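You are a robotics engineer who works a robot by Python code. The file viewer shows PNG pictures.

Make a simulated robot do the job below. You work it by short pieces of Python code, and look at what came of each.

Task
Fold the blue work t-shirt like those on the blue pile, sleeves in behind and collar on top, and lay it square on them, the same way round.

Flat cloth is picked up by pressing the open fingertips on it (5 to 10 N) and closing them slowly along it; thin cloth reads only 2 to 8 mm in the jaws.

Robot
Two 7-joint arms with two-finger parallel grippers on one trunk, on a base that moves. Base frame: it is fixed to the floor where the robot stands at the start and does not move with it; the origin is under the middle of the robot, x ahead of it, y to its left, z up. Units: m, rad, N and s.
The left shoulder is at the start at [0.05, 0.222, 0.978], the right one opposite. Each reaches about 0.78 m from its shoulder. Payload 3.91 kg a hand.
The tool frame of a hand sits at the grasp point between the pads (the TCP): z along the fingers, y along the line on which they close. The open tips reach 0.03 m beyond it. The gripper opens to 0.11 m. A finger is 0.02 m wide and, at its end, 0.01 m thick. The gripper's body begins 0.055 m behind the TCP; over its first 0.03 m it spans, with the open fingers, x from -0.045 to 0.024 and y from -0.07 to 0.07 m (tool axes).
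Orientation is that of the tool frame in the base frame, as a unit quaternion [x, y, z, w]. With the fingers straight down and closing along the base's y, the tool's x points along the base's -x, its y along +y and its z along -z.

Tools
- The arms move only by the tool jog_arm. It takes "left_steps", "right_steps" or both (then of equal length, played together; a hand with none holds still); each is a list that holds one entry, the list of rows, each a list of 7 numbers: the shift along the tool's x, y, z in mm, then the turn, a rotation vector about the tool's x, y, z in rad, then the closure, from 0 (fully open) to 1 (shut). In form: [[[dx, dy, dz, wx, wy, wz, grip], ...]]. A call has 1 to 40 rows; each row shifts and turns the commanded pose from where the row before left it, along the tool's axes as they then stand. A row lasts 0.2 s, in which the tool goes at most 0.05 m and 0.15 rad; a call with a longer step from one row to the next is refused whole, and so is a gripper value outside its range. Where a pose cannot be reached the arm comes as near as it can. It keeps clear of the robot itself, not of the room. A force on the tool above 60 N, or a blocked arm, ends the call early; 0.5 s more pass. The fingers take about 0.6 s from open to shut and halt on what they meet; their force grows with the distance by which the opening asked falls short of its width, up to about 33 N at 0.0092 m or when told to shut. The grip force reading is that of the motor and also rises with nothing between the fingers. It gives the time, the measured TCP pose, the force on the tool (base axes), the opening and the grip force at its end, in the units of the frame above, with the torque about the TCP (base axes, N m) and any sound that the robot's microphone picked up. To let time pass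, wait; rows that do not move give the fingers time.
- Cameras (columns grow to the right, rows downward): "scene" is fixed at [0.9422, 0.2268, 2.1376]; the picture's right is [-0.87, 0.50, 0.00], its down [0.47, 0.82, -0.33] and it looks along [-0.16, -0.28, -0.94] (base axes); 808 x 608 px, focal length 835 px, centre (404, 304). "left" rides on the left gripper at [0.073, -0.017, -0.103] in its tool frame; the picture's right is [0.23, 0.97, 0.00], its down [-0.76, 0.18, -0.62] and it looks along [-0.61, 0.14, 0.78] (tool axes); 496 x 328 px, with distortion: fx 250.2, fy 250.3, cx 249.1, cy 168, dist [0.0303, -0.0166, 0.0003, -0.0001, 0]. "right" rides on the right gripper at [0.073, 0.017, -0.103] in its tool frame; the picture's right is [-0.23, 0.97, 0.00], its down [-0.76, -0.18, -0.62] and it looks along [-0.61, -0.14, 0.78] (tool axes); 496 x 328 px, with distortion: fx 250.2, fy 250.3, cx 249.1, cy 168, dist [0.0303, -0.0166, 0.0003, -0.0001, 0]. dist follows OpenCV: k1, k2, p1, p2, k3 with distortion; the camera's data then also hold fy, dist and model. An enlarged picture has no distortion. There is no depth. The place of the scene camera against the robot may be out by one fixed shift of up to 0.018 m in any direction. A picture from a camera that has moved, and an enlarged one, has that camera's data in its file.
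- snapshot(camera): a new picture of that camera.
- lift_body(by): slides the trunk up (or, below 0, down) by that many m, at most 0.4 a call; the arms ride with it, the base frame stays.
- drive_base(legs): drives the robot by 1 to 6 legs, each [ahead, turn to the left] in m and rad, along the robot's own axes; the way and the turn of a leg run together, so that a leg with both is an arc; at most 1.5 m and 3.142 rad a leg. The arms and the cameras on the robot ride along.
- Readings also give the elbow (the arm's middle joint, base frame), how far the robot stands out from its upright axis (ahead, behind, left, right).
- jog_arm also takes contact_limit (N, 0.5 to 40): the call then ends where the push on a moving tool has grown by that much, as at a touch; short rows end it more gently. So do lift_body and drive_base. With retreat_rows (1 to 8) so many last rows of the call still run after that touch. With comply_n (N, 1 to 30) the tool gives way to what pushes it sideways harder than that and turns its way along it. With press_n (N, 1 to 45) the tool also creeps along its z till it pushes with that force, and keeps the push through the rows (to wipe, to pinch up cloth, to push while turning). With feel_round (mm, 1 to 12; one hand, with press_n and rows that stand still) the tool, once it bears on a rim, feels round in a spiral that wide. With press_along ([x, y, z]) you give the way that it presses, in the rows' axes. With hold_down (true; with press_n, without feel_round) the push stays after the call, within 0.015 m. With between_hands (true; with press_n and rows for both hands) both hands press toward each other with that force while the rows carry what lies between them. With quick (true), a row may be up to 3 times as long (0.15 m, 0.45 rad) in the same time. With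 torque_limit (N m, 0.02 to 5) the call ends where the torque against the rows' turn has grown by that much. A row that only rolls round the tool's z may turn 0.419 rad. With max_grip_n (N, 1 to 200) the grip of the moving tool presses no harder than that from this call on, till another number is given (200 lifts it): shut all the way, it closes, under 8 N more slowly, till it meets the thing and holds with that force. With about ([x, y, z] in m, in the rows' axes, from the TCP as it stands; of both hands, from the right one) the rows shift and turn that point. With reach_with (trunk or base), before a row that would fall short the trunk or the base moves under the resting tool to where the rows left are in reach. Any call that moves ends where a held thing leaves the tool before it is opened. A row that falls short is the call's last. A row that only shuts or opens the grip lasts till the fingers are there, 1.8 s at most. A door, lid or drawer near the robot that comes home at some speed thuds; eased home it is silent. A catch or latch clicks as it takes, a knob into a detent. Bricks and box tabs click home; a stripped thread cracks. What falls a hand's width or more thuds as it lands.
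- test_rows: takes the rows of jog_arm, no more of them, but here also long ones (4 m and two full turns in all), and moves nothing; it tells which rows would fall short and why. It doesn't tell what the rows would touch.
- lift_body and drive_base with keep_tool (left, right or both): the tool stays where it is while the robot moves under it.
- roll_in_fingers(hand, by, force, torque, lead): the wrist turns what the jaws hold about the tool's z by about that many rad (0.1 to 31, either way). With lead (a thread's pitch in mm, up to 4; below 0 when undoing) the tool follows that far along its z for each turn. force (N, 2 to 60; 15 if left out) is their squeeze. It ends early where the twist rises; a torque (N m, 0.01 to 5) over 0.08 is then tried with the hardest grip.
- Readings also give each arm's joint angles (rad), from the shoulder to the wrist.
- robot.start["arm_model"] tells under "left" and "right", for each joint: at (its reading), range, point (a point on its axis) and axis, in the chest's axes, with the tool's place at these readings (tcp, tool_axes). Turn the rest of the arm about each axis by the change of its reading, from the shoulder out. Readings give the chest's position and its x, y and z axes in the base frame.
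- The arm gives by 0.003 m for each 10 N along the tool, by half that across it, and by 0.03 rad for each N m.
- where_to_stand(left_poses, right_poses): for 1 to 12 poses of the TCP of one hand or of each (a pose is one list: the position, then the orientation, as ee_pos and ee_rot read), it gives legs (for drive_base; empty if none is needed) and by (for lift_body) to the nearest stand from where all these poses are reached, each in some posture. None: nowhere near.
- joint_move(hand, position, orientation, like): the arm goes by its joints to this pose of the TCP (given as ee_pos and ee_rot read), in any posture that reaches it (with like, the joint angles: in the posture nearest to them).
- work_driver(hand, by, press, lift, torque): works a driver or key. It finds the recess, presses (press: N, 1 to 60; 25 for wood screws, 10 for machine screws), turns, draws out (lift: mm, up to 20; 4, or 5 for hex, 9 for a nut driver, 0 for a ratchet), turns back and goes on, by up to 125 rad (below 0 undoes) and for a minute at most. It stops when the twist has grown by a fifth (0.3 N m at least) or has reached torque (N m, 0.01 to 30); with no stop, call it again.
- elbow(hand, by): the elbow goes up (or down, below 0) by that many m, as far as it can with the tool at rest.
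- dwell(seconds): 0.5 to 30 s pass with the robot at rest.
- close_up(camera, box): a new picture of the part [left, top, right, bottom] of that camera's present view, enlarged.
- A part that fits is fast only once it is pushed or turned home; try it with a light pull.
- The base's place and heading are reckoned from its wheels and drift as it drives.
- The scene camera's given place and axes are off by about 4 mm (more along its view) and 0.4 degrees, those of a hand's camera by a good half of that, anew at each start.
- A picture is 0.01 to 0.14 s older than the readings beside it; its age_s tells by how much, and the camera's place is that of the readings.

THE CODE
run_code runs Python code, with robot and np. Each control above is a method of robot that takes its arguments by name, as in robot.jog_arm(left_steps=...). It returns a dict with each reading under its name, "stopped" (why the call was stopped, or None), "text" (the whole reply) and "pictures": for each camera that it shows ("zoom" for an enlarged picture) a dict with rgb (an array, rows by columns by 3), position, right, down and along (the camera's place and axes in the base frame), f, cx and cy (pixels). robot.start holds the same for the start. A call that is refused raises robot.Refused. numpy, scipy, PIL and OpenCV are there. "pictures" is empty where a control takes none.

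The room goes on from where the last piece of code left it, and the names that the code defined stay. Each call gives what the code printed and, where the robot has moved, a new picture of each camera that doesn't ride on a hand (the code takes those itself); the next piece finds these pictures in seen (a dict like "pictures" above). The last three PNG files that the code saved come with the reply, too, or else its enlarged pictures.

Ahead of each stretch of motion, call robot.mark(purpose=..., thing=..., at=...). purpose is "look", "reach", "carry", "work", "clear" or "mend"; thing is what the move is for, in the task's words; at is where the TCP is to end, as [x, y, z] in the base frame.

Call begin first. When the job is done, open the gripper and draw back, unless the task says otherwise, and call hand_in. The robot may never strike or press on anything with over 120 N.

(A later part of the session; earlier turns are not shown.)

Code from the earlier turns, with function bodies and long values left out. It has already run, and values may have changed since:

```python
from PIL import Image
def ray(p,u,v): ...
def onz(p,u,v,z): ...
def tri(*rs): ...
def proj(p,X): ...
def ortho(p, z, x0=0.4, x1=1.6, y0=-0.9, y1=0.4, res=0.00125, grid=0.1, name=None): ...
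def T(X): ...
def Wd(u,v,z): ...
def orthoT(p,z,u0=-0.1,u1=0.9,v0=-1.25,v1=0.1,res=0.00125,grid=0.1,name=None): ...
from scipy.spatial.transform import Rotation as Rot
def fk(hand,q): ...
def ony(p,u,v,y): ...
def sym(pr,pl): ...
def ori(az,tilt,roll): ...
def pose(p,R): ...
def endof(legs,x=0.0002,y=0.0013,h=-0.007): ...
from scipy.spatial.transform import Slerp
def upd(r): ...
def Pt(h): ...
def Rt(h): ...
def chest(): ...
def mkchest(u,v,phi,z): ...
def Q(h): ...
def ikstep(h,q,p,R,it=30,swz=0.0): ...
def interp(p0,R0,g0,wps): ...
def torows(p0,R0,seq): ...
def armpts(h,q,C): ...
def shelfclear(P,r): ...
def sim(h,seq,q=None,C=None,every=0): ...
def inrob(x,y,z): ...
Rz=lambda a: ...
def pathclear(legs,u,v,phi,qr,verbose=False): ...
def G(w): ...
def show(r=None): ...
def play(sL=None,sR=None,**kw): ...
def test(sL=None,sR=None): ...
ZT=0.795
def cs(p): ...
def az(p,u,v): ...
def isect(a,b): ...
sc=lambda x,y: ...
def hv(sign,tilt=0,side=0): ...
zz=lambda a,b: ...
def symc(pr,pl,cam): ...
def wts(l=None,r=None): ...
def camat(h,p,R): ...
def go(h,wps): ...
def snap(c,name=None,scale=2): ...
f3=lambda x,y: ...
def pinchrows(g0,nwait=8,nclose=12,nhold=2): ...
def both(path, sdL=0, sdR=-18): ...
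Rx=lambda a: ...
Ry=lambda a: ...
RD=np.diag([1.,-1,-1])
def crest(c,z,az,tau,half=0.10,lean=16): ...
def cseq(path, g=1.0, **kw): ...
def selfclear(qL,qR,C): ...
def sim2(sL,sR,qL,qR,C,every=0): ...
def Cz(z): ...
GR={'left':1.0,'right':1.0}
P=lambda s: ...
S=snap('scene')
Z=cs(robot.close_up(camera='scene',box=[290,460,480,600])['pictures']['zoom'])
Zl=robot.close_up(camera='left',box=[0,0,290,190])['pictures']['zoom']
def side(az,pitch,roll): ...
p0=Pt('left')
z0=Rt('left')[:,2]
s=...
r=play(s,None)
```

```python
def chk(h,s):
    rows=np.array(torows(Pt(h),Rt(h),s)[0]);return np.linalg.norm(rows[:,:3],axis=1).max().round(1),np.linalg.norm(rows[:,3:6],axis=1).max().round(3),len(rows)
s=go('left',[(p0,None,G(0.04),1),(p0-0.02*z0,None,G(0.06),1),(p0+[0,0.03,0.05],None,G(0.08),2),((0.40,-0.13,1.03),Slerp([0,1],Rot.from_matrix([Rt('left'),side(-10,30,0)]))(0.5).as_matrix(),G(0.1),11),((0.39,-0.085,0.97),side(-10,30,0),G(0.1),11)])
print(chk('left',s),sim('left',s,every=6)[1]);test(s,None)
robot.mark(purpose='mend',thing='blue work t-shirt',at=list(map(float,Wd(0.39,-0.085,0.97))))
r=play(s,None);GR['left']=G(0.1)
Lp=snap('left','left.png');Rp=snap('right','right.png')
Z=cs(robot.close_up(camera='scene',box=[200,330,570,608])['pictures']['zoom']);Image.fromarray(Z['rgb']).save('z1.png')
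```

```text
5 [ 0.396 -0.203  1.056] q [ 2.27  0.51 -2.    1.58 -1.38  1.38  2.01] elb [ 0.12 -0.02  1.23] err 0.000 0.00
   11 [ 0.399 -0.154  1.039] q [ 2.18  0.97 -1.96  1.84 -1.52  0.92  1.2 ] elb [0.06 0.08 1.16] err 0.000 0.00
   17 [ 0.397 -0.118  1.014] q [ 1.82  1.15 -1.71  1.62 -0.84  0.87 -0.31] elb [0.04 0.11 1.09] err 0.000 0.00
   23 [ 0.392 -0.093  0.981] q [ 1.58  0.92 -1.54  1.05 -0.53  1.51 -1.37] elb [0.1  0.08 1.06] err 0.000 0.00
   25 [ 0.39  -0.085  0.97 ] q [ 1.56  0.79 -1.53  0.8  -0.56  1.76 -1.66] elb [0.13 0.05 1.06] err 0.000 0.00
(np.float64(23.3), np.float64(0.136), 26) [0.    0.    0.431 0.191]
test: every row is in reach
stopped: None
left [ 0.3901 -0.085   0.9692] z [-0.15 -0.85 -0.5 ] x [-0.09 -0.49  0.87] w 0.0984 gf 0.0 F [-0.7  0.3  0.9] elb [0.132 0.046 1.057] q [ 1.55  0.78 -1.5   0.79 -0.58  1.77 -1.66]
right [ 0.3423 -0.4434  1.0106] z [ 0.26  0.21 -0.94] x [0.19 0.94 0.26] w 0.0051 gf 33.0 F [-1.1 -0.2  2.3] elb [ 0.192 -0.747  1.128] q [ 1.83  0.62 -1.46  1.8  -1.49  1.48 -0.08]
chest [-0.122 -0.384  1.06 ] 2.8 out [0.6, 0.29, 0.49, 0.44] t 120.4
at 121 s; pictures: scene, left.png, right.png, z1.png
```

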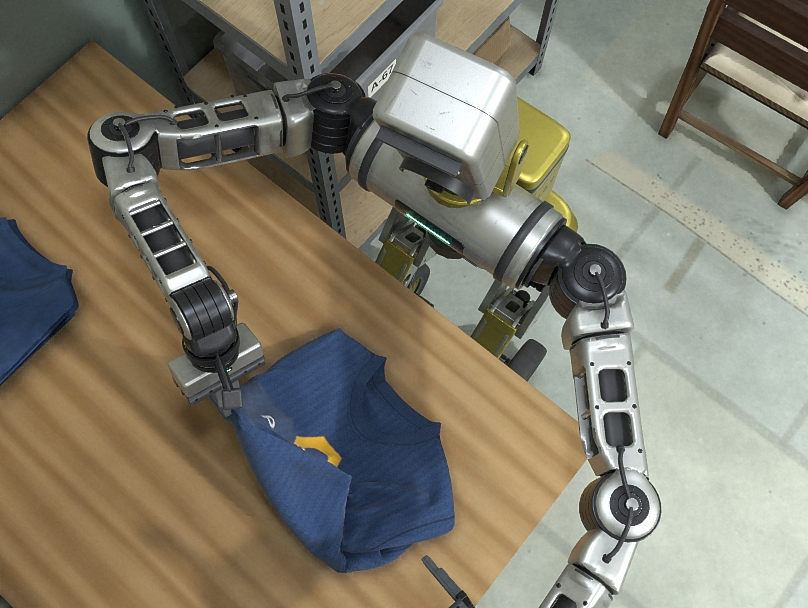

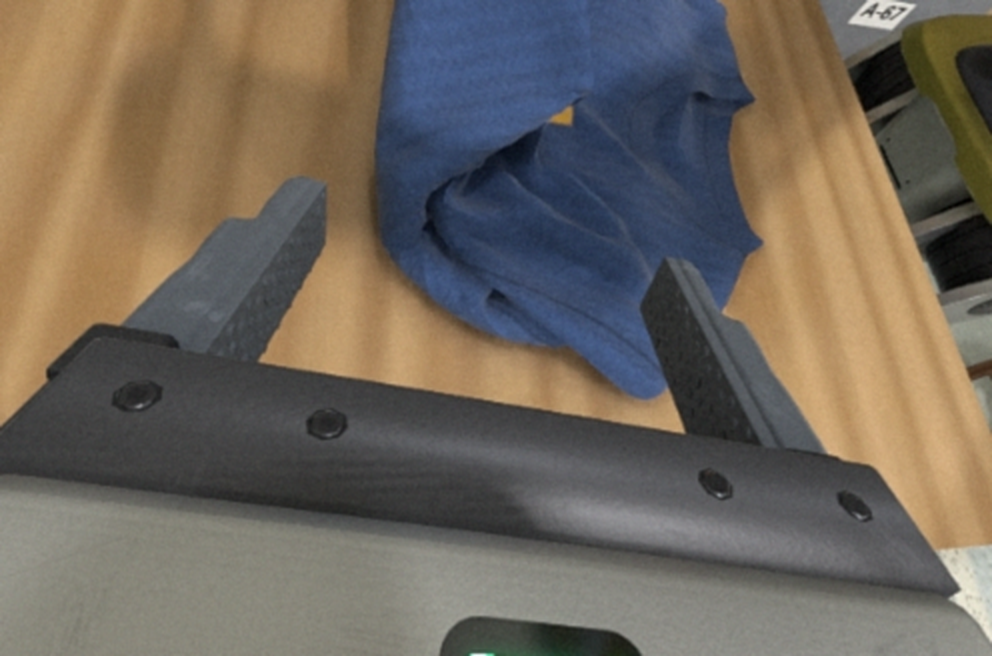

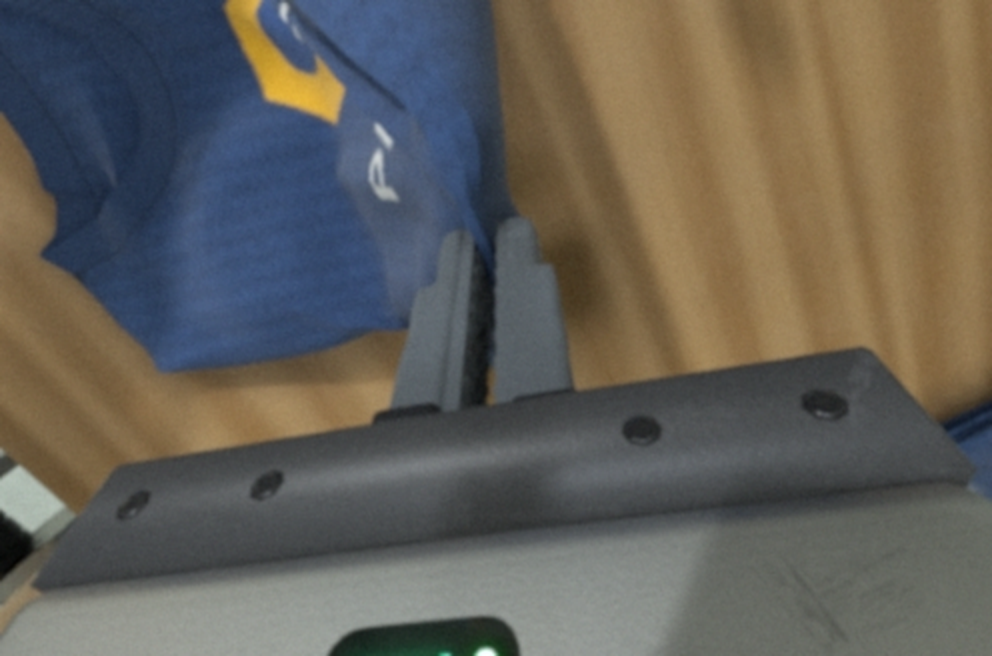

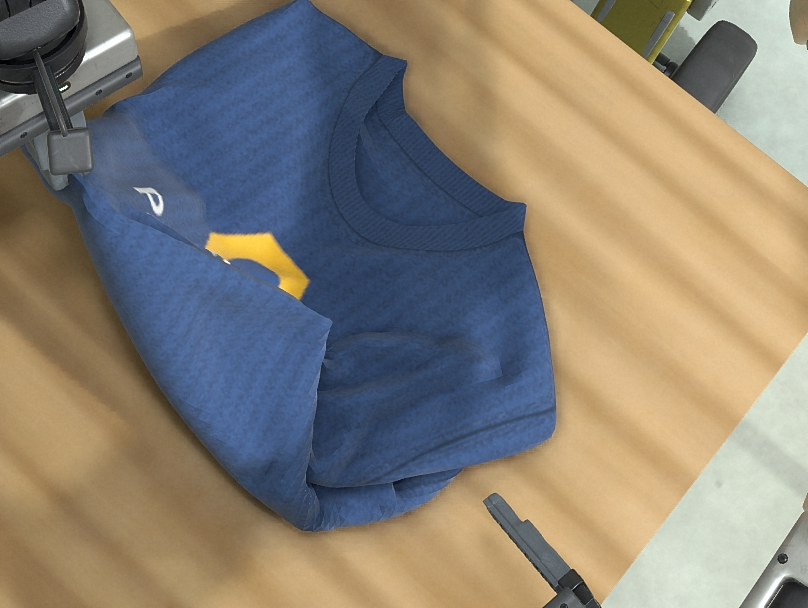

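```python
S=snap('scene')
_=orthoT(S,ZT+0.012,u0=0.0,u1=0.6,v0=-0.65,v1=0.0,res=0.0007,grid=0.05,name='o.png')
x,e=tri(ray(Rp,160/2,370/2),ray(Z,306,0));print('right shoulder corner',T(x).round(3),np.round(e,4))
x,e=tri(ray(Rp,42/2,255/2),ray(Z,407,60));print('collar tip',T(x).round(3),np.round(e,4))
print([T(onz(Rp,a/2,b/2,ZT+0.012)).round(3).tolist() for a,b in [(160,370),(230,367),(300,352),(80,278)]])
Zr=robot.close_up(camera='right',box=[40,110,230,235])['pictures']['zoom'];Image.fromarray(Zr['rgb']).resize((992,656),Image.LANCZOS).save('z2.png')
```

```text
right shoulder corner [ 0.134 -0.438  0.814] [0.0005 0.0005]
collar tip [ 0.119 -0.351  0.8  ] [0.0006 0.0006]
[[0.129, -0.44, 0.807], [0.166, -0.459, 0.807], [0.209, -0.473, 0.807], [0.131, -0.371, 0.807]]
at 121 s; pictures: o.png, z2.png
```

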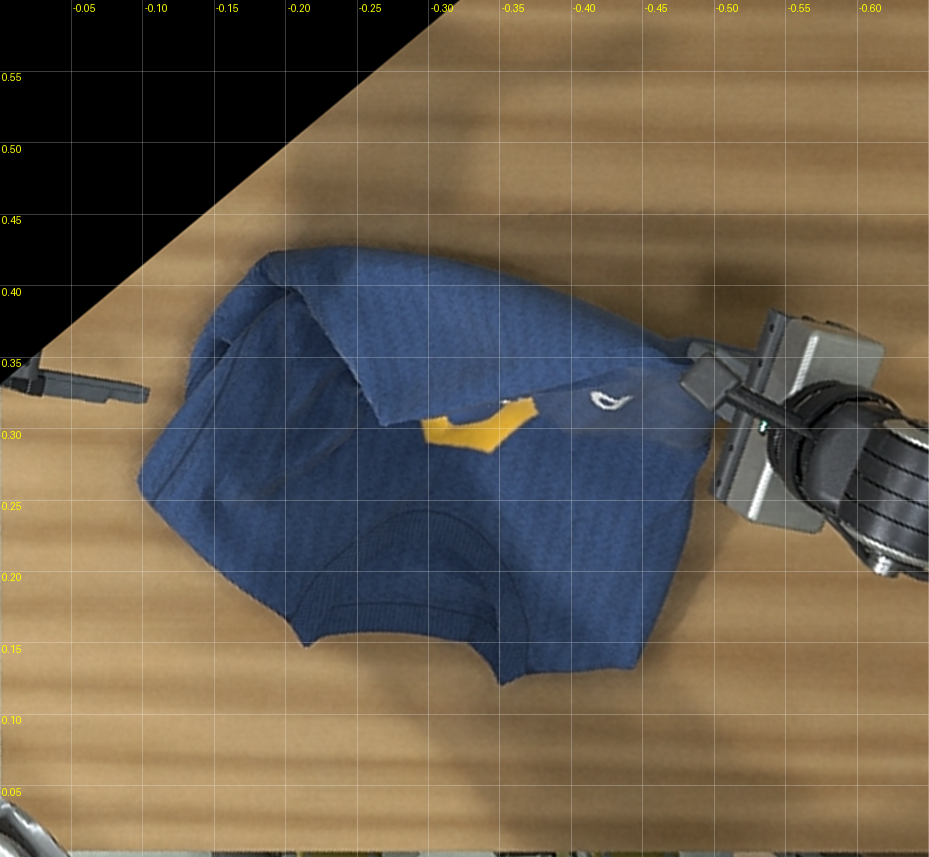

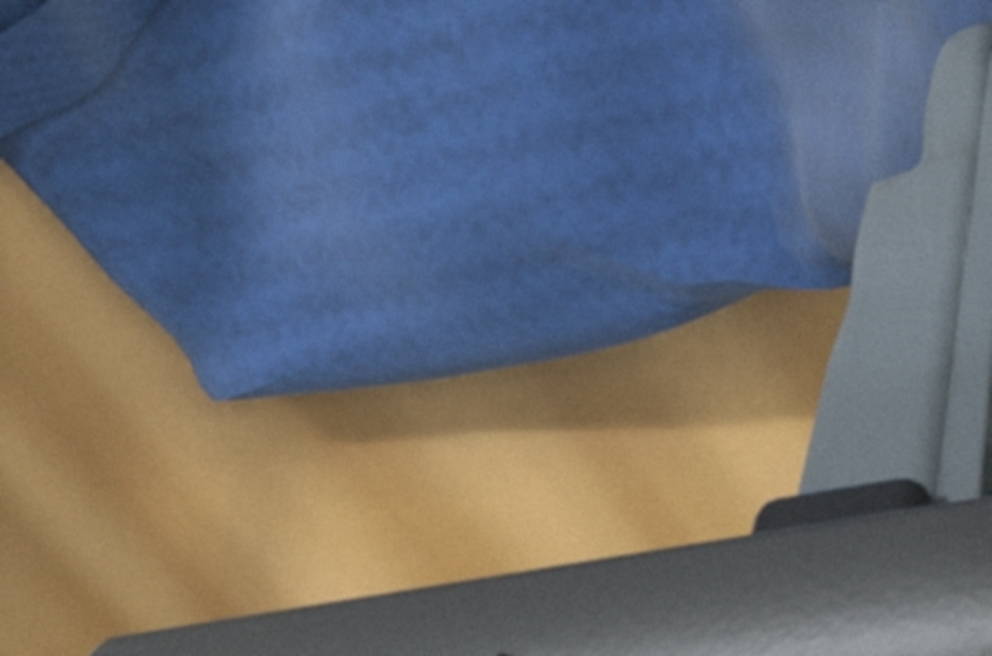

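```python
def down(azx,fwd=0,sidet=0):
    """fingers down, tool x toward azimuth azx; then leaned toward +u by fwd and toward +v by sidet (table axes)"""
    return Ry(-fwd)@Rx(sidet)@Rz(azx)@RD
print(down(-90,20)[:,2],hv(-1,20)[:,2],down(90,0,-18)[:,2])
pr=Pt('right');Rr=Rt('right')
s0R=go('right',[((0.42,-0.47,0.93),None,None,4),((0.485,-0.492,0.858),None,None,4),((0.485,-0.492,0.86),None,G(0.045),1),((0.49,-0.495,0.88),None,G(0.06),1),((0.47,-0.53,0.94),None,None,3),((0.30,-0.64,0.95),down(-10),None,12)])
s0L=go('left',[((0.36,-0.12,0.99),side(-10,45,0),G(0.08),4),((0.26,-0.27,0.97),Slerp([0,1],Rot.from_matrix([side(-10,45,0),down(-20)]))(0.6).as_matrix(),G(0.06),11),((0.165,-0.425,0.90),down(-20),G(0.06),10)])
print(chk('left',s0L),chk('right',s0R))
a,b=sim2(s0L,s0R,Q('left'),Q('right'),chest(),9)
def cont(s,wps): return interp(s[-1][0],s[-1][1],s[-1][2],wps)
s1L=cont(s0L,[((0.162,-0.435,0.835),None,None,4),((0.19,-0.40,0.91),None,1,4),((0.33,-0.28,1.0),down(-45),1,8),((0.33,-0.28,1.0),None,1,8)])
s1R=cont(s0R,[((0.30,-0.64,0.95),None,None,16),((0.21,-0.46,0.835),down(-15),None,8)])
a,b=sim2(s1L,s1R,a,b,chest(),8)
s2L=cont(s1L,[((0.34,-0.24,1.08),down(-60),1,5),((0.40,-0.13,1.19),down(-90,25),1,10)])
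s2R=cont(s1R,[((0.24,-0.52,0.98),down(15),1,5),((0.40,-0.72,1.19),down(90,25,-10),1,10)])
a,b=sim2(s2L,s2R,a,b,chest(),5)
s3L=interp(np.array([0.40,-0.13,1.365]),down(-90,25),1,[((0.58,-0.12,1.36),down(-90,48),1,8),((0.56,-0.12,1.2),down(-90,40),1,8),((0.45,-0.12,1.09),down(-90,25),1,8)])
s3R=interp(np.array([0.40,-0.72,1.365]),down(90,25,-10),1,[((0.58,-0.73,1.36),down(90,48,-15),1,8),((0.56,-0.73,1.2),down(90,40,-18),1,8),((0.45,-0.73,1.09),down(90,25,-18),1,8)])
a,b=sim2(s3L,s3R,a,b,Cz(1.235),8)
```

```text
[ 0.34202014  0.         -0.93969262] [ 0.34202014  0.         -0.93969262] [ 0.         -0.30901699 -0.95105652]
(np.float64(19.5), np.float64(0.086), 25) (np.float64(28.8), np.float64(0.129), 25)
   8 [ 0.315 -0.188  0.981] q [ 1.84  0.99 -1.67  1.73 -0.95  1.28 -0.69] elb [0.08 0.09 1.11] err 0.000 0.00
   17 [ 0.232 -0.316  0.949] q [ 2.07  0.59 -1.84  2.09 -1.24  1.15  0.65] elb [0.14 0.   1.18] err 0.000 0.00
   24 [ 0.165 -0.425  0.9  ] q [ 2.08  0.02 -1.87  1.94 -1.16  1.15  1.35] elb [ 0.18 -0.16  1.2 ] err 0.000 0.00
   8 [ 0.485 -0.492  0.86 ] q [ 1.53  0.51 -1.58  1.23 -1.63  1.19 -0.56] elb [ 0.21 -0.72  1.05] err 0.000 0.00
   17 [ 0.399 -0.576  0.944] q [ 1.73  0.82 -1.57  1.64 -1.56  1.5   0.17] elb [ 0.16 -0.8   1.1 ] err 0.000 0.00
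   24 [ 0.3  -0.64  0.95] q [ 1.8   1.08 -1.59  1.91 -1.4   1.71  1.06] elb [ 0.11 -0.85  1.1 ] err 0.000 0.00
L [0.    0.    0.335 0.195] R [0.    0.    0.06  0.181] arm-arm, arm-body [0.1   0.076]
   7 [ 0.19 -0.4   0.91] q [ 2.08  0.12 -1.89  1.93 -1.15  1.18  1.25] elb [ 0.18 -0.13  1.2 ] err 0.000 0.00
   15 [ 0.33 -0.28  1.  ] q [ 2.07  0.41 -1.84  1.53 -1.12  1.54  0.22] elb [ 0.16 -0.05  1.19] err 0.000 0.00
   23 [ 0.33 -0.28  1.  ] q [ 2.07  0.41 -1.84  1.53 -1.12  1.54  0.22] elb [ 0.16 -0.05  1.19] err 0.000 0.00
   7 [ 0.3  -0.64  0.95] q [ 1.8   1.08 -1.59  1.91 -1.4   1.71  1.06] elb [ 0.11 -0.85  1.1 ] err 0.000 0.00
   15 [ 0.3  -0.64  0.95] q [ 1.8   1.08 -1.59  1.91 -1.4   1.71  1.06] elb [ 0.11 -0.85  1.1 ] err 0.000 0.00
   23 [ 0.21  -0.46   0.835] q [ 1.59  0.62 -1.72  2.17 -1.64  1.45  1.87] elb [ 0.2  -0.75  1.06] err 0.000 0.00
L [0.    0.    0.326 0.175] R [0.    0.    0.06  0.175] arm-arm, arm-body [0.094 0.079]
   4 [ 0.34 -0.24  1.08] q [ 2.15  0.45 -1.76  1.37 -1.07  1.75 -0.18] elb [ 0.14 -0.04  1.21] err 0.000 0.00
   9 [ 0.37  -0.185  1.135] q [ 2.23  0.53 -1.73  1.31 -1.24  1.75 -0.58] elb [ 0.12 -0.01  1.22] err 0.000 0.00
   14 [ 0.4  -0.13  1.19] q [ 2.28  0.61 -1.69  1.21 -1.36  1.67 -1.01] elb [0.1  0.   1.22] err 0.000 0.00
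   4 [ 0.24 -0.52  0.98] q [ 1.85  0.81 -1.49  2.08 -1.26  1.72  1.09] elb [ 0.16 -0.79  1.12] err 0.000 0.00
   9 [ 0.32  -0.62   1.085] q [ 2.05  0.87 -1.49  1.76 -1.42  1.97  0.04] elb [ 0.13 -0.81  1.16] err 0.000 0.00
   14 [ 0.4  -0.72  1.19] q [ 2.21  0.84 -1.51  1.29 -1.68  1.9  -1.12] elb [ 0.12 -0.8   1.19] err 0.000 0.00
L [0.    0.    0.431 0.195] R [0.    0.    0.065 0.195] arm-arm, arm-body [0.107 0.133]
   7 [ 0.58 -0.12  1.36] q [ 2.04  0.24 -1.67  0.43 -1.52  1.16 -1.41] elb [ 0.18 -0.1   1.37] err 0.000 0.00
   15 [ 0.56 -0.12  1.2 ] q [ 1.88  0.51 -1.78  1.   -1.62  1.04 -1.07] elb [ 0.17 -0.02  1.31] err 0.000 0.00
   23 [ 0.45 -0.12  1.09] q [ 1.84  0.75 -1.89  1.5  -1.66  1.12 -0.83] elb [0.13 0.04 1.29] err 0.000 0.00
   7 [ 0.58 -0.73  1.36] q [ 2.03  0.5  -1.56  0.66 -1.95  1.27 -1.27] elb [ 0.19 -0.72  1.35] err 0.000 0.00
   15 [ 0.56 -0.73  1.2 ] q [ 1.82  0.72 -1.66  1.1  -2.04  1.26 -0.97] elb [ 0.18 -0.77  1.29] err 0.000 0.00
   23 [ 0.45 -0.73  1.09] q [ 1.73  0.97 -1.74  1.58 -2.    1.41 -0.8 ] elb [ 0.13 -0.83  1.26] err 0.000 0.00
L [0.    0.    0.431 0.37 ] R [0.    0.    0.065 0.37 ] arm-arm, arm-body [0.334 0.148]
at 121 s; pictures: none, as the robot has not moved
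```

```python
test(s0L,s0R)
robot.mark(purpose='mend',thing='blue work t-shirt',at=list(map(float,Wd(0.165,-0.425,0.9))))
r=play(s0L,s0R);GR={'left':G(0.06),'right':G(0.06)}
Lp=snap('left','left.png');Rp=snap('right','right.png');S=snap('scene')
_=orthoT(S,ZT+0.012,u0=0.0,u1=0.6,v0=-0.65,v1=0.0,res=0.0007,grid=0.05,name='o.png')
```

```text
test: every row is in reach
stopped: None
left [ 0.1669 -0.4257  0.8988] z [ 0.    0.01 -1.  ] x [ 0.94 -0.33 -0.  ] w 0.0614 gf 0.0 F [ 1.1  0.  -0.7] elb [ 0.18  -0.162  1.201] q [ 2.09  0.01 -1.88  1.92 -1.15  1.15  1.35]
right [ 0.3008 -0.6396  0.9492] z [ 0.  0. -1.] x [ 0.99 -0.17  0.  ] w 0.0597 gf 0.0 F [1.  0.7 0.3] elb [ 0.106 -0.848  1.092] q [ 1.77  1.08 -1.55  1.91 -1.42  1.72  1.06]
chest [-0.122 -0.384  1.06 ] 2.8 out [0.5, 0.29, 0.29, 0.54] t 126.0
at 126 s; pictures: scene, left.png, right.png, o.png
```

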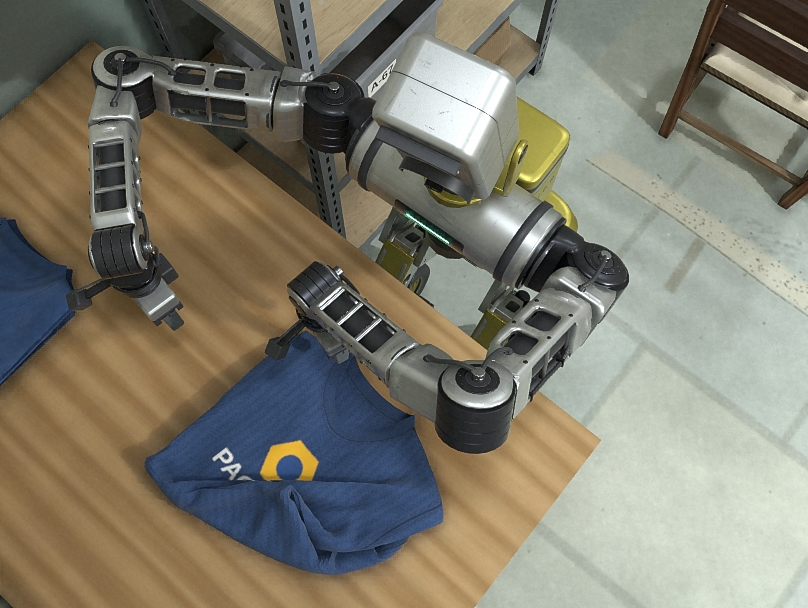

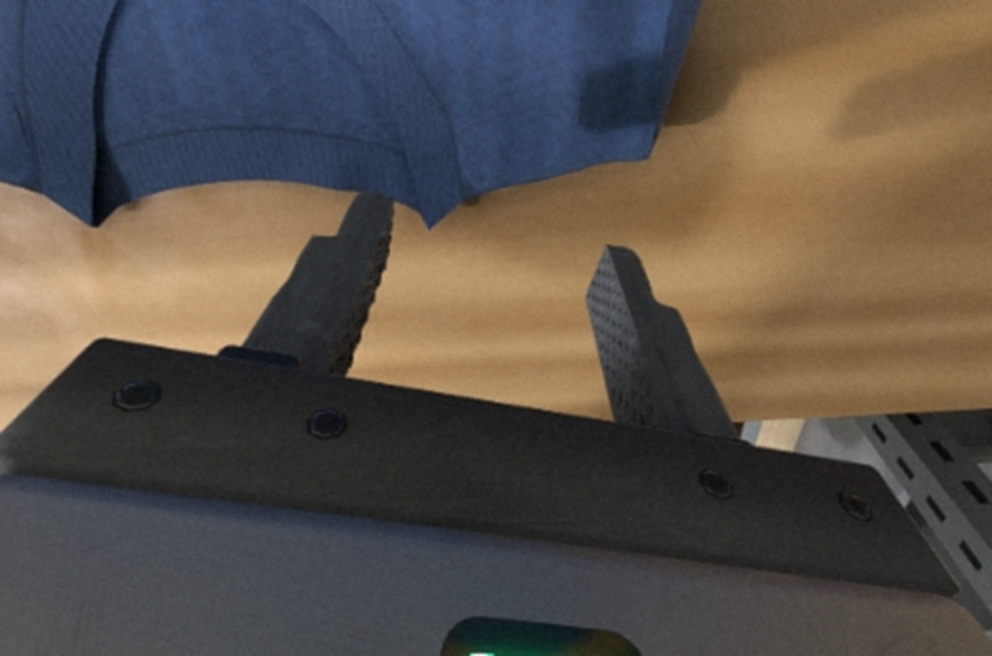

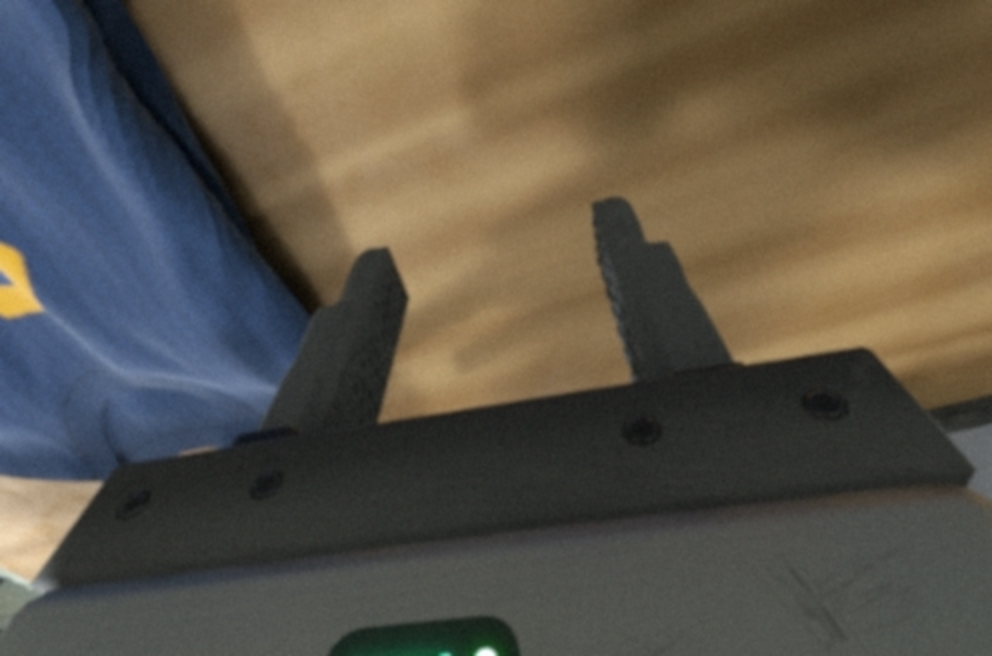

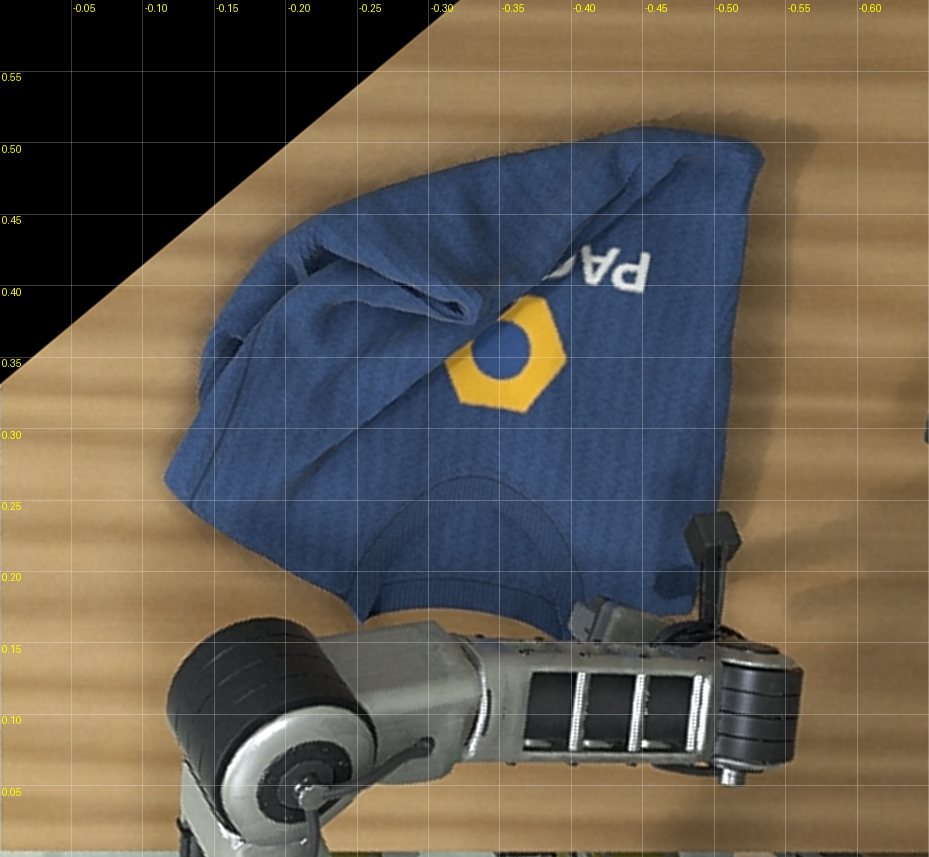

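```python
Zl=robot.close_up(camera='left',box=[210,0,390,120])['pictures']['zoom'];Image.fromarray(Zl['rgb']).resize((992,656),Image.LANCZOS).save('z1.png')
Zs=cs(robot.close_up(camera='scene',box=[190,320,370,455])['pictures']['zoom']);Image.fromarray(Zs['rgb']).save('z2.png')
for z in (0.805,0.815,0.825): print([T(onz(Lp,a/2,b/2,z)).round(3).tolist() for a,b in [(650,158),(700,0),(431,229),(95,226)]])
```

```text
[[0.168, -0.485, 0.805], [0.218, -0.497, 0.805], [0.147, -0.394, 0.805], [0.163, -0.252, 0.805]]
[[0.172, -0.482, 0.815], [0.219, -0.494, 0.815], [0.152, -0.396, 0.815], [0.167, -0.261, 0.815]]
[[0.175, -0.48, 0.825], [0.22, -0.49, 0.825], [0.157, -0.398, 0.825], [0.171, -0.271, 0.825]]
at 126 s; pictures: z1.png, z2.png
```

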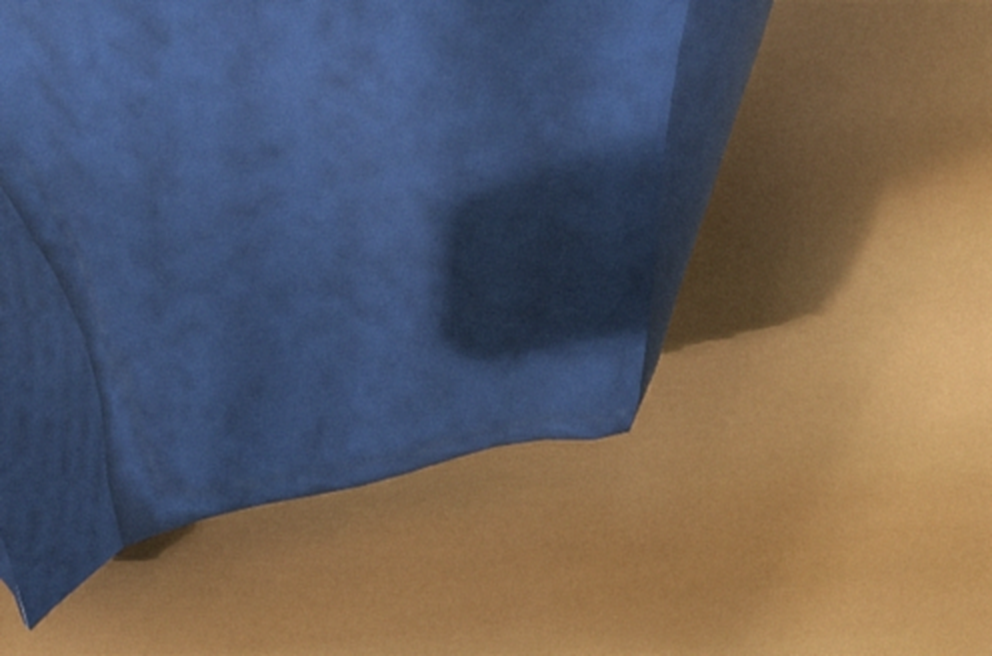

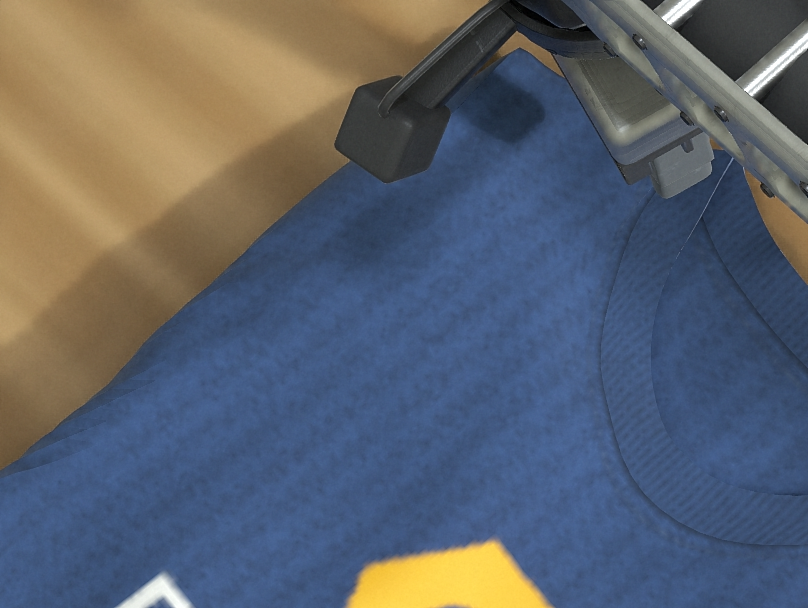

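```python
sL=go('left',[((0.192,-0.455,0.872),down(-13),G(0.052),2),((0.198,-0.463,0.85),None,None,2)]);GR['left']=G(0.052)
robot.mark(purpose='mend',thing='blue work t-shirt',at=list(map(float,Wd(0.198,-0.463,0.835))))
r=play(sL,None)
r=upd(robot.jog_arm(left_steps=pinchrows(GR['left'],8,6,1),press_n=6));show(r);GR['left']=1.0
sL=go('left',[(Pt('left')+[0.005,0.005,0.025],None,None,2),((0.235,-0.42,0.92),down(-20),None,4)])
r=play(sL,None)
Lp=snap('left','left.png');Rp=snap('right','right.png')
Zs=cs(robot.close_up(camera='scene',box=[130,280,470,600])['pictures']['zoom']);Image.fromarray(Zs['rgb']).save('z2.png')
```

```text
stopped: None
left [ 0.1974 -0.4635  0.8501] z [-0.   -0.01 -1.  ] x [ 0.97 -0.23 -0.  ] w 0.0524 gf 0.0 F [0.8 2.1 1.8] elb [ 0.193 -0.202  1.165] q [ 1.96 -0.13 -1.97  1.71 -1.2   1.09  1.39]
right [ 0.3009 -0.6396  0.9493] z [ 0. -0. -1.] x [ 0.99 -0.17  0.  ] w 0.0597 gf 0.1 F [ 0.4  0.8 -0.7] elb [ 0.106 -0.847  1.092] q [ 1.77  1.08 -1.55  1.9  -1.42  1.72  1.06]
chest [-0.122 -0.384  1.06 ] 2.8 out [0.5, 0.29, 0.29, 0.54] t 127.2
stopped: None
left [ 0.1979 -0.4634  0.8371] z [ 0. -0. -1.] x [ 0.97 -0.23  0.  ] w 0.0041 gf 31.3 F [-0.2  0.5  5.9] elb [ 0.195 -0.205  1.159] q [ 1.94 -0.14 -2.    1.71 -1.23  1.07  1.4 ]
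right [ 0.3009 -0.6396  0.9492] z [ 0. -0. -1.] x [ 0.99 -0.17  0.  ] w 0.0597 gf 0.1 F [ 0.3  0.9 -0.7] elb [ 0.106 -0.847  1.092] q [ 1.77  1.08 -1.55  1.9  -1.42  1.72  1.06]
chest [-0.122 -0.384  1.06 ] 2.8 out [0.5, 0.29, 0.29, 0.54] t 131.8
stopped: None
left [ 0.2347 -0.42    0.9187] z [-0.01 -0.   -1.  ] x [ 0.94 -0.34 -0.01] w 0.0041 gf 30.7 F [ 0.9 -1.4 -1.1] elb [ 0.185 -0.147  1.189] q [ 2.04  0.06 -1.88  1.71 -1.12  1.26  1.1 ]
right [ 0.3009 -0.6399  0.9492] z [ 0.  0. -1.] x [ 0.99 -0.17  0.  ] w 0.0597 gf 0.0 F [ 0.3  0.7 -0.5] elb [ 0.106 -0.847  1.092] q [ 1.77  1.08 -1.55  1.9  -1.42  1.72  1.06]
chest [-0.122 -0.384  1.06 ] 2.8 out [0.5, 0.29, 0.29, 0.54] t 133.6
at 134 s; pictures: scene, left.png, right.png, z2.png
```

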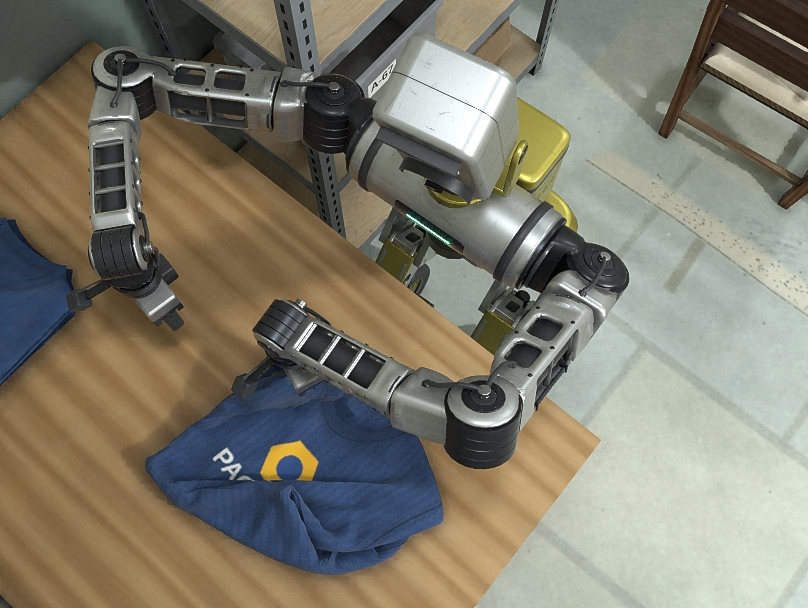

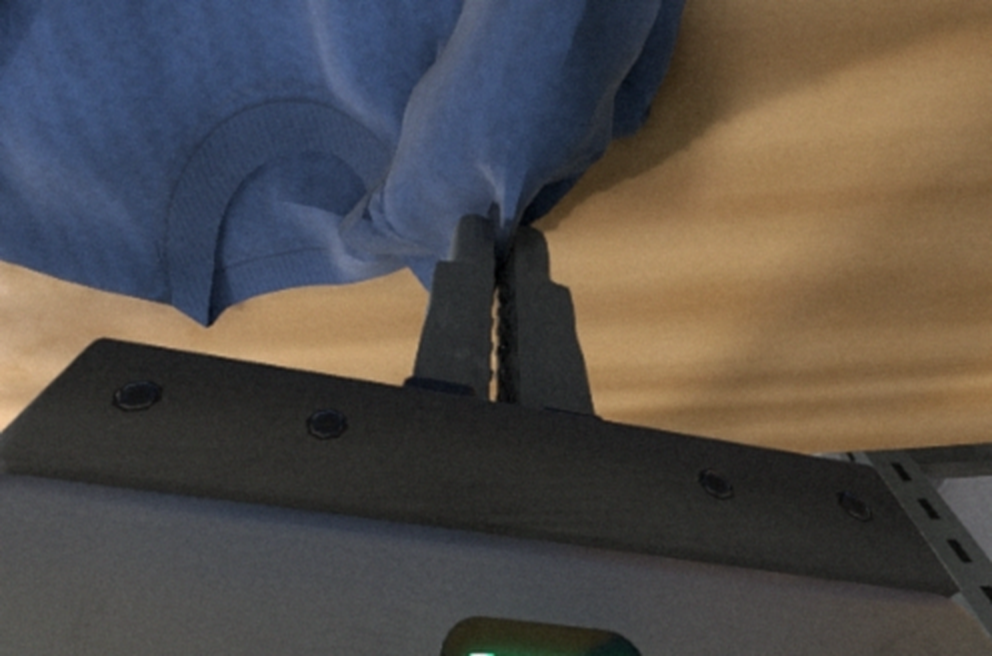

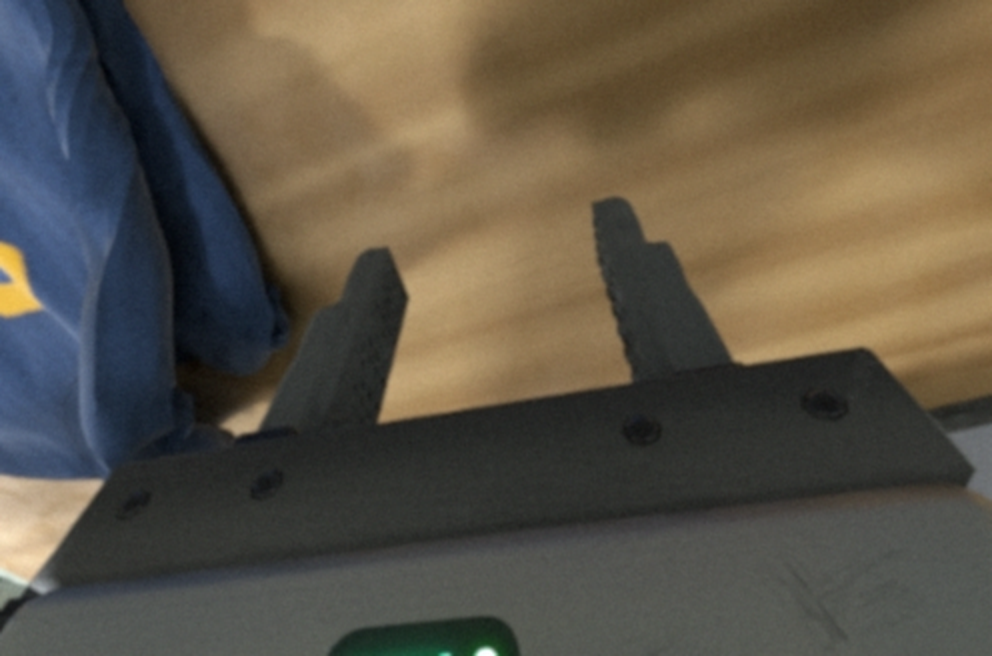

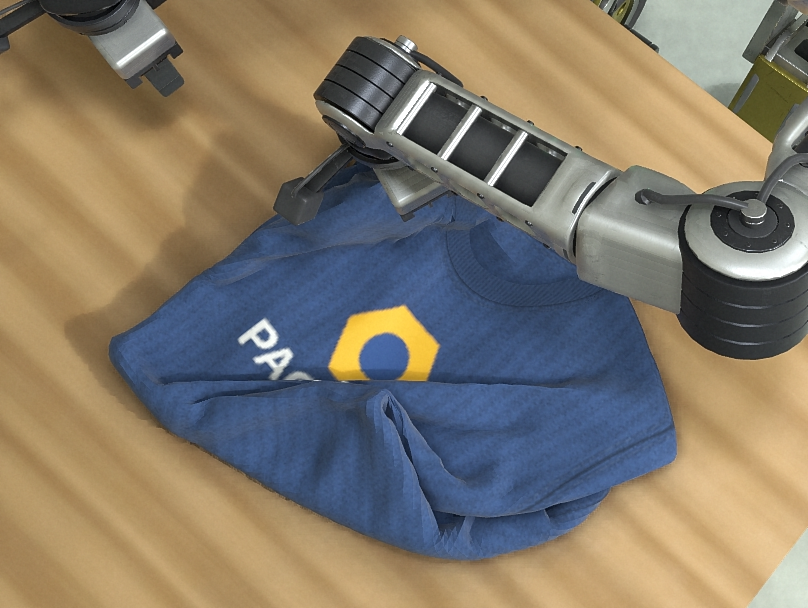

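```python
sL=go('left',[((0.34,-0.29,1.01),down(-50),None,9)])
sR=go('right',[((0.29,-0.575,0.935),down(-10),None,9)])
sim2(sL,sR,Q('left'),Q('right'),chest())
robot.mark(purpose='mend',thing='blue work t-shirt',at=list(map(float,Wd(0.34,-0.29,1.01))))
r=play(sL,sR)
Lp=snap('left','left.png');Rp=snap('right','right.png')
Zs=cs(robot.close_up(camera='scene',box=[130,300,400,502])['pictures']['zoom']);Image.fromarray(Zs['rgb']).save('z2.png')
```

```text
L [0.    0.    0.409 0.195] R [0.    0.    0.061 0.195] arm-arm, arm-body [0.092 0.133]
stopped: None
left [ 0.3396 -0.2897  1.0107] z [ 0.  0. -1.] x [ 0.65 -0.76 -0.  ] w 0.0039 gf 30.9 F [-0.5 -1.3 -1.5] elb [ 0.167 -0.058  1.187] q [ 2.05  0.37 -1.79  1.46 -1.13  1.59  0.13]
right [ 0.29   -0.5748  0.9347] z [ 0. -0. -1.] x [ 0.98 -0.18  0.  ] w 0.0597 gf 0.1 F [-2.4  0.7  2.3] elb [ 0.141 -0.82   1.092] q [ 1.74  0.93 -1.55  1.97 -1.42  1.67  1.27]
chest [-0.122 -0.384  1.06 ] 2.8 out [0.55, 0.29, 0.38, 0.51] t 135.9
at 137 s; pictures: scene, left.png, right.png, z2.png
```

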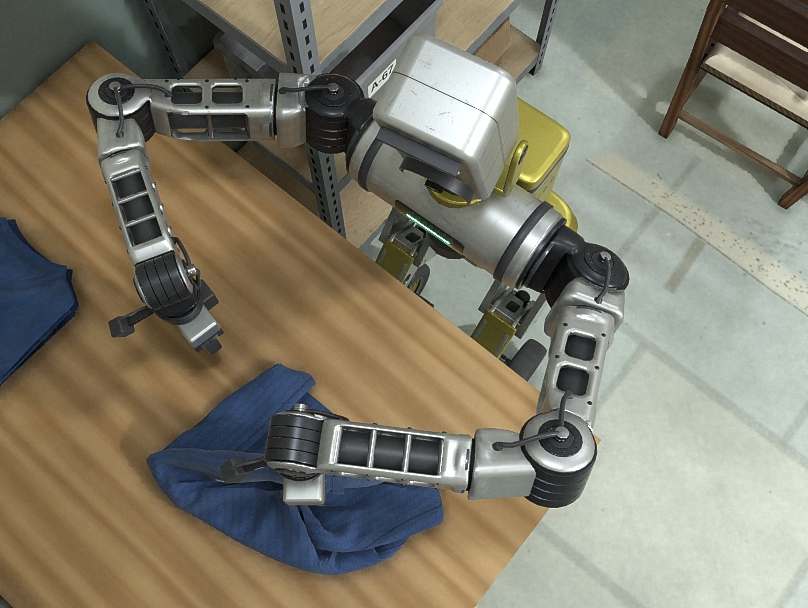

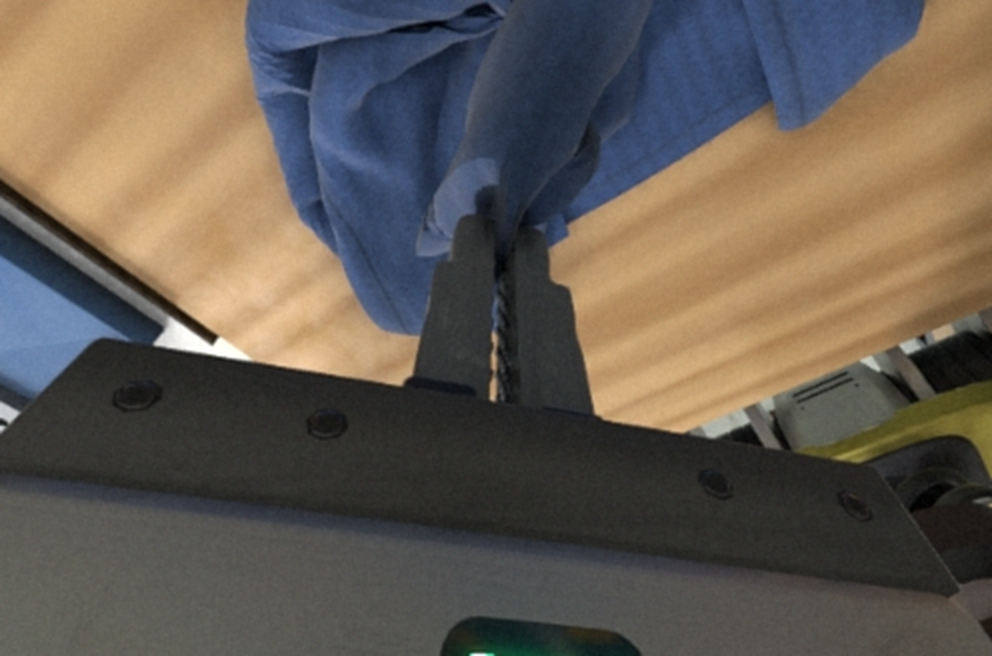

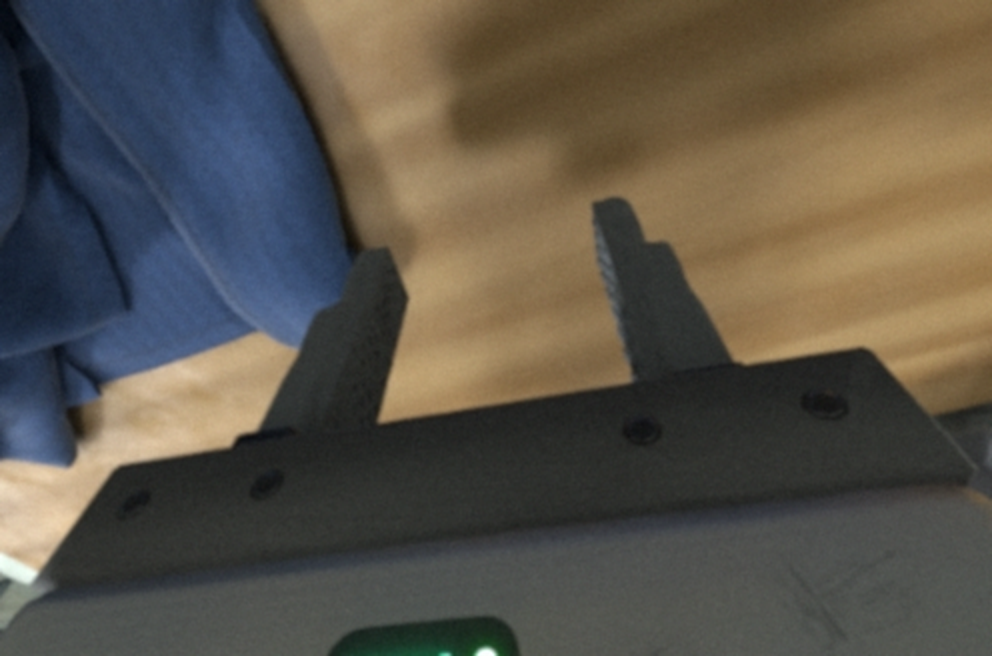

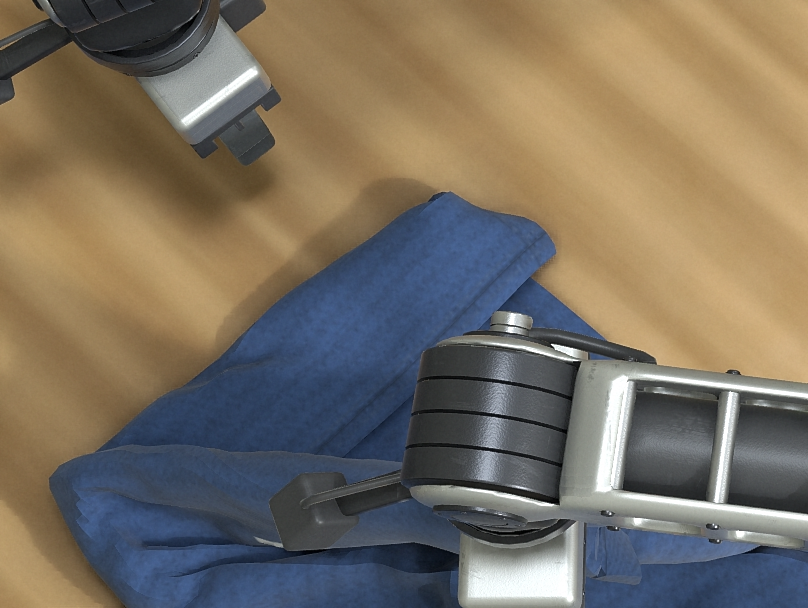

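```python
for z in (0.815,0.825,0.835): print([T(onz(Zs,a,b,z)).round(3).tolist() for a,b in [(450,193),(555,250),(280,298),(530,280),(330,450)]])
print([T(onz(Lp,a/2,b/2,0.825)).round(3).tolist() for a,b in [(917,35),(783,130)]])
sR=go('right',[((0.275,-0.48,0.895),down(-12),G(0.048),4),((0.272,-0.448,0.855),None,None,3)]);GR['right']=G(0.048)
sim2(go('left',[(Pt('left'),None,None,7)]),sR,Q('left'),Q('right'),chest())
```

```text
[[0.241, -0.474, 0.815], [0.228, -0.408, 0.815], [0.342, -0.504, 0.815], [0.249, -0.408, 0.815], [0.384, -0.427, 0.815]]
[[0.242, -0.471, 0.825], [0.229, -0.406, 0.825], [0.342, -0.501, 0.825], [0.25, -0.405, 0.825], [0.384, -0.425, 0.825]]
[[0.243, -0.468, 0.835], [0.23, -0.404, 0.835], [0.343, -0.498, 0.835], [0.251, -0.403, 0.835], [0.384, -0.422, 0.835]]
[[0.245, -0.477, 0.825], [0.239, -0.41, 0.825]]
L [0.    0.    0.431 0.195] R [0.    0.    0.065 0.195] arm-arm, arm-body [0.054 0.161]
at 137 s; pictures: none, as the robot has not moved
```

```python
sR=go('right',[((0.268,-0.475,0.895),down(-12),G(0.046),4),((0.262,-0.444,0.858),None,None,3)]);GR['right']=G(0.046)
robot.mark(purpose='mend',thing='blue work t-shirt',at=list(map(float,Wd(0.262,-0.444,0.84))))
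r=play(None,sR)
r=upd(robot.jog_arm(right_steps=pinchrows(GR['right'],9,5,1),press_n=5));show(r);GR['right']=1.0
sR=go('right',[((0.262,-0.45,0.87),None,None,2),((0.27,-0.47,0.955),None,None,4)])
r=play(None,sR)
Lp=snap('left','left.png');Rp=snap('right','right.png')
Zs=cs(robot.close_up(camera='scene',box=[130,300,400,502])['pictures']['zoom']);Image.fromarray(Zs['rgb']).save('z2.png')
```

```text
stopped: None
left [ 0.3395 -0.2902  1.0104] z [ 0.  0. -1.] x [ 0.65 -0.76 -0.  ] w 0.0039 gf 30.6 F [-0.1 -1.1 -1. ] elb [ 0.168 -0.06   1.187] q [ 2.05  0.36 -1.79  1.46 -1.13  1.59  0.13]
right [ 0.2626 -0.4436  0.8578] z [ 0. -0. -1.] x [ 0.98 -0.21  0.  ] w 0.0476 gf 0.0 F [-2.3  2.7  0.5] elb [ 0.21  -0.726  1.067] q [ 1.61  0.54 -1.65  1.95 -1.57  1.5   1.67]
chest [-0.122 -0.384  1.06 ] 2.8 out [0.55, 0.29, 0.38, 0.42] t 138.9
stopped: stopped in row 13 (right hand): the held thing left the tool; the commanded pose is now the measured one
left [ 0.3395 -0.2901  1.0102] z [ 0.  0. -1.] x [ 0.65 -0.76 -0.  ] w 0.0039 gf 30.9 F [-0.3 -1.3 -0.9] elb [ 0.168 -0.059  1.187] q [ 2.05  0.36 -1.79  1.46 -1.13  1.59  0.13]
right [ 0.2621 -0.444   0.8381] z [ 0. -0. -1.] x [ 0.98 -0.21  0.  ] w 0.0126 gf 0.2 F [ 0.1 -0.4 -0.3] elb [ 0.211 -0.726  1.057] q [ 1.57  0.54 -1.68  1.95 -1.61  1.48  1.67]
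chest [-0.122 -0.384  1.06 ] 2.8 out [0.55, 0.29, 0.38, 0.42] t 143.0
stopped: None
left [ 0.3396 -0.2901  1.0102] z [ 0.  0. -1.] x [ 0.65 -0.76 -0.  ] w 0.0039 gf 30.8 F [-0.2 -1.2 -1. ] elb [ 0.168 -0.059  1.187] q [ 2.05  0.36 -1.79  1.46 -1.13  1.59  0.13]
right [ 0.2701 -0.4704  0.9546] z [ 0. -0. -1.] x [ 0.98 -0.21  0.  ] w 0.0063 gf 24.0 F [-1.4  0.7  0.2] elb [ 0.196 -0.747  1.109] q [ 1.76  0.62 -1.5   1.93 -1.36  1.68  1.59]
chest [-0.122 -0.384  1.06 ] 2.8 out [0.55, 0.29, 0.38, 0.44] t 144.8
at 146 s; pictures: scene, left.png, right.png, z2.png
```

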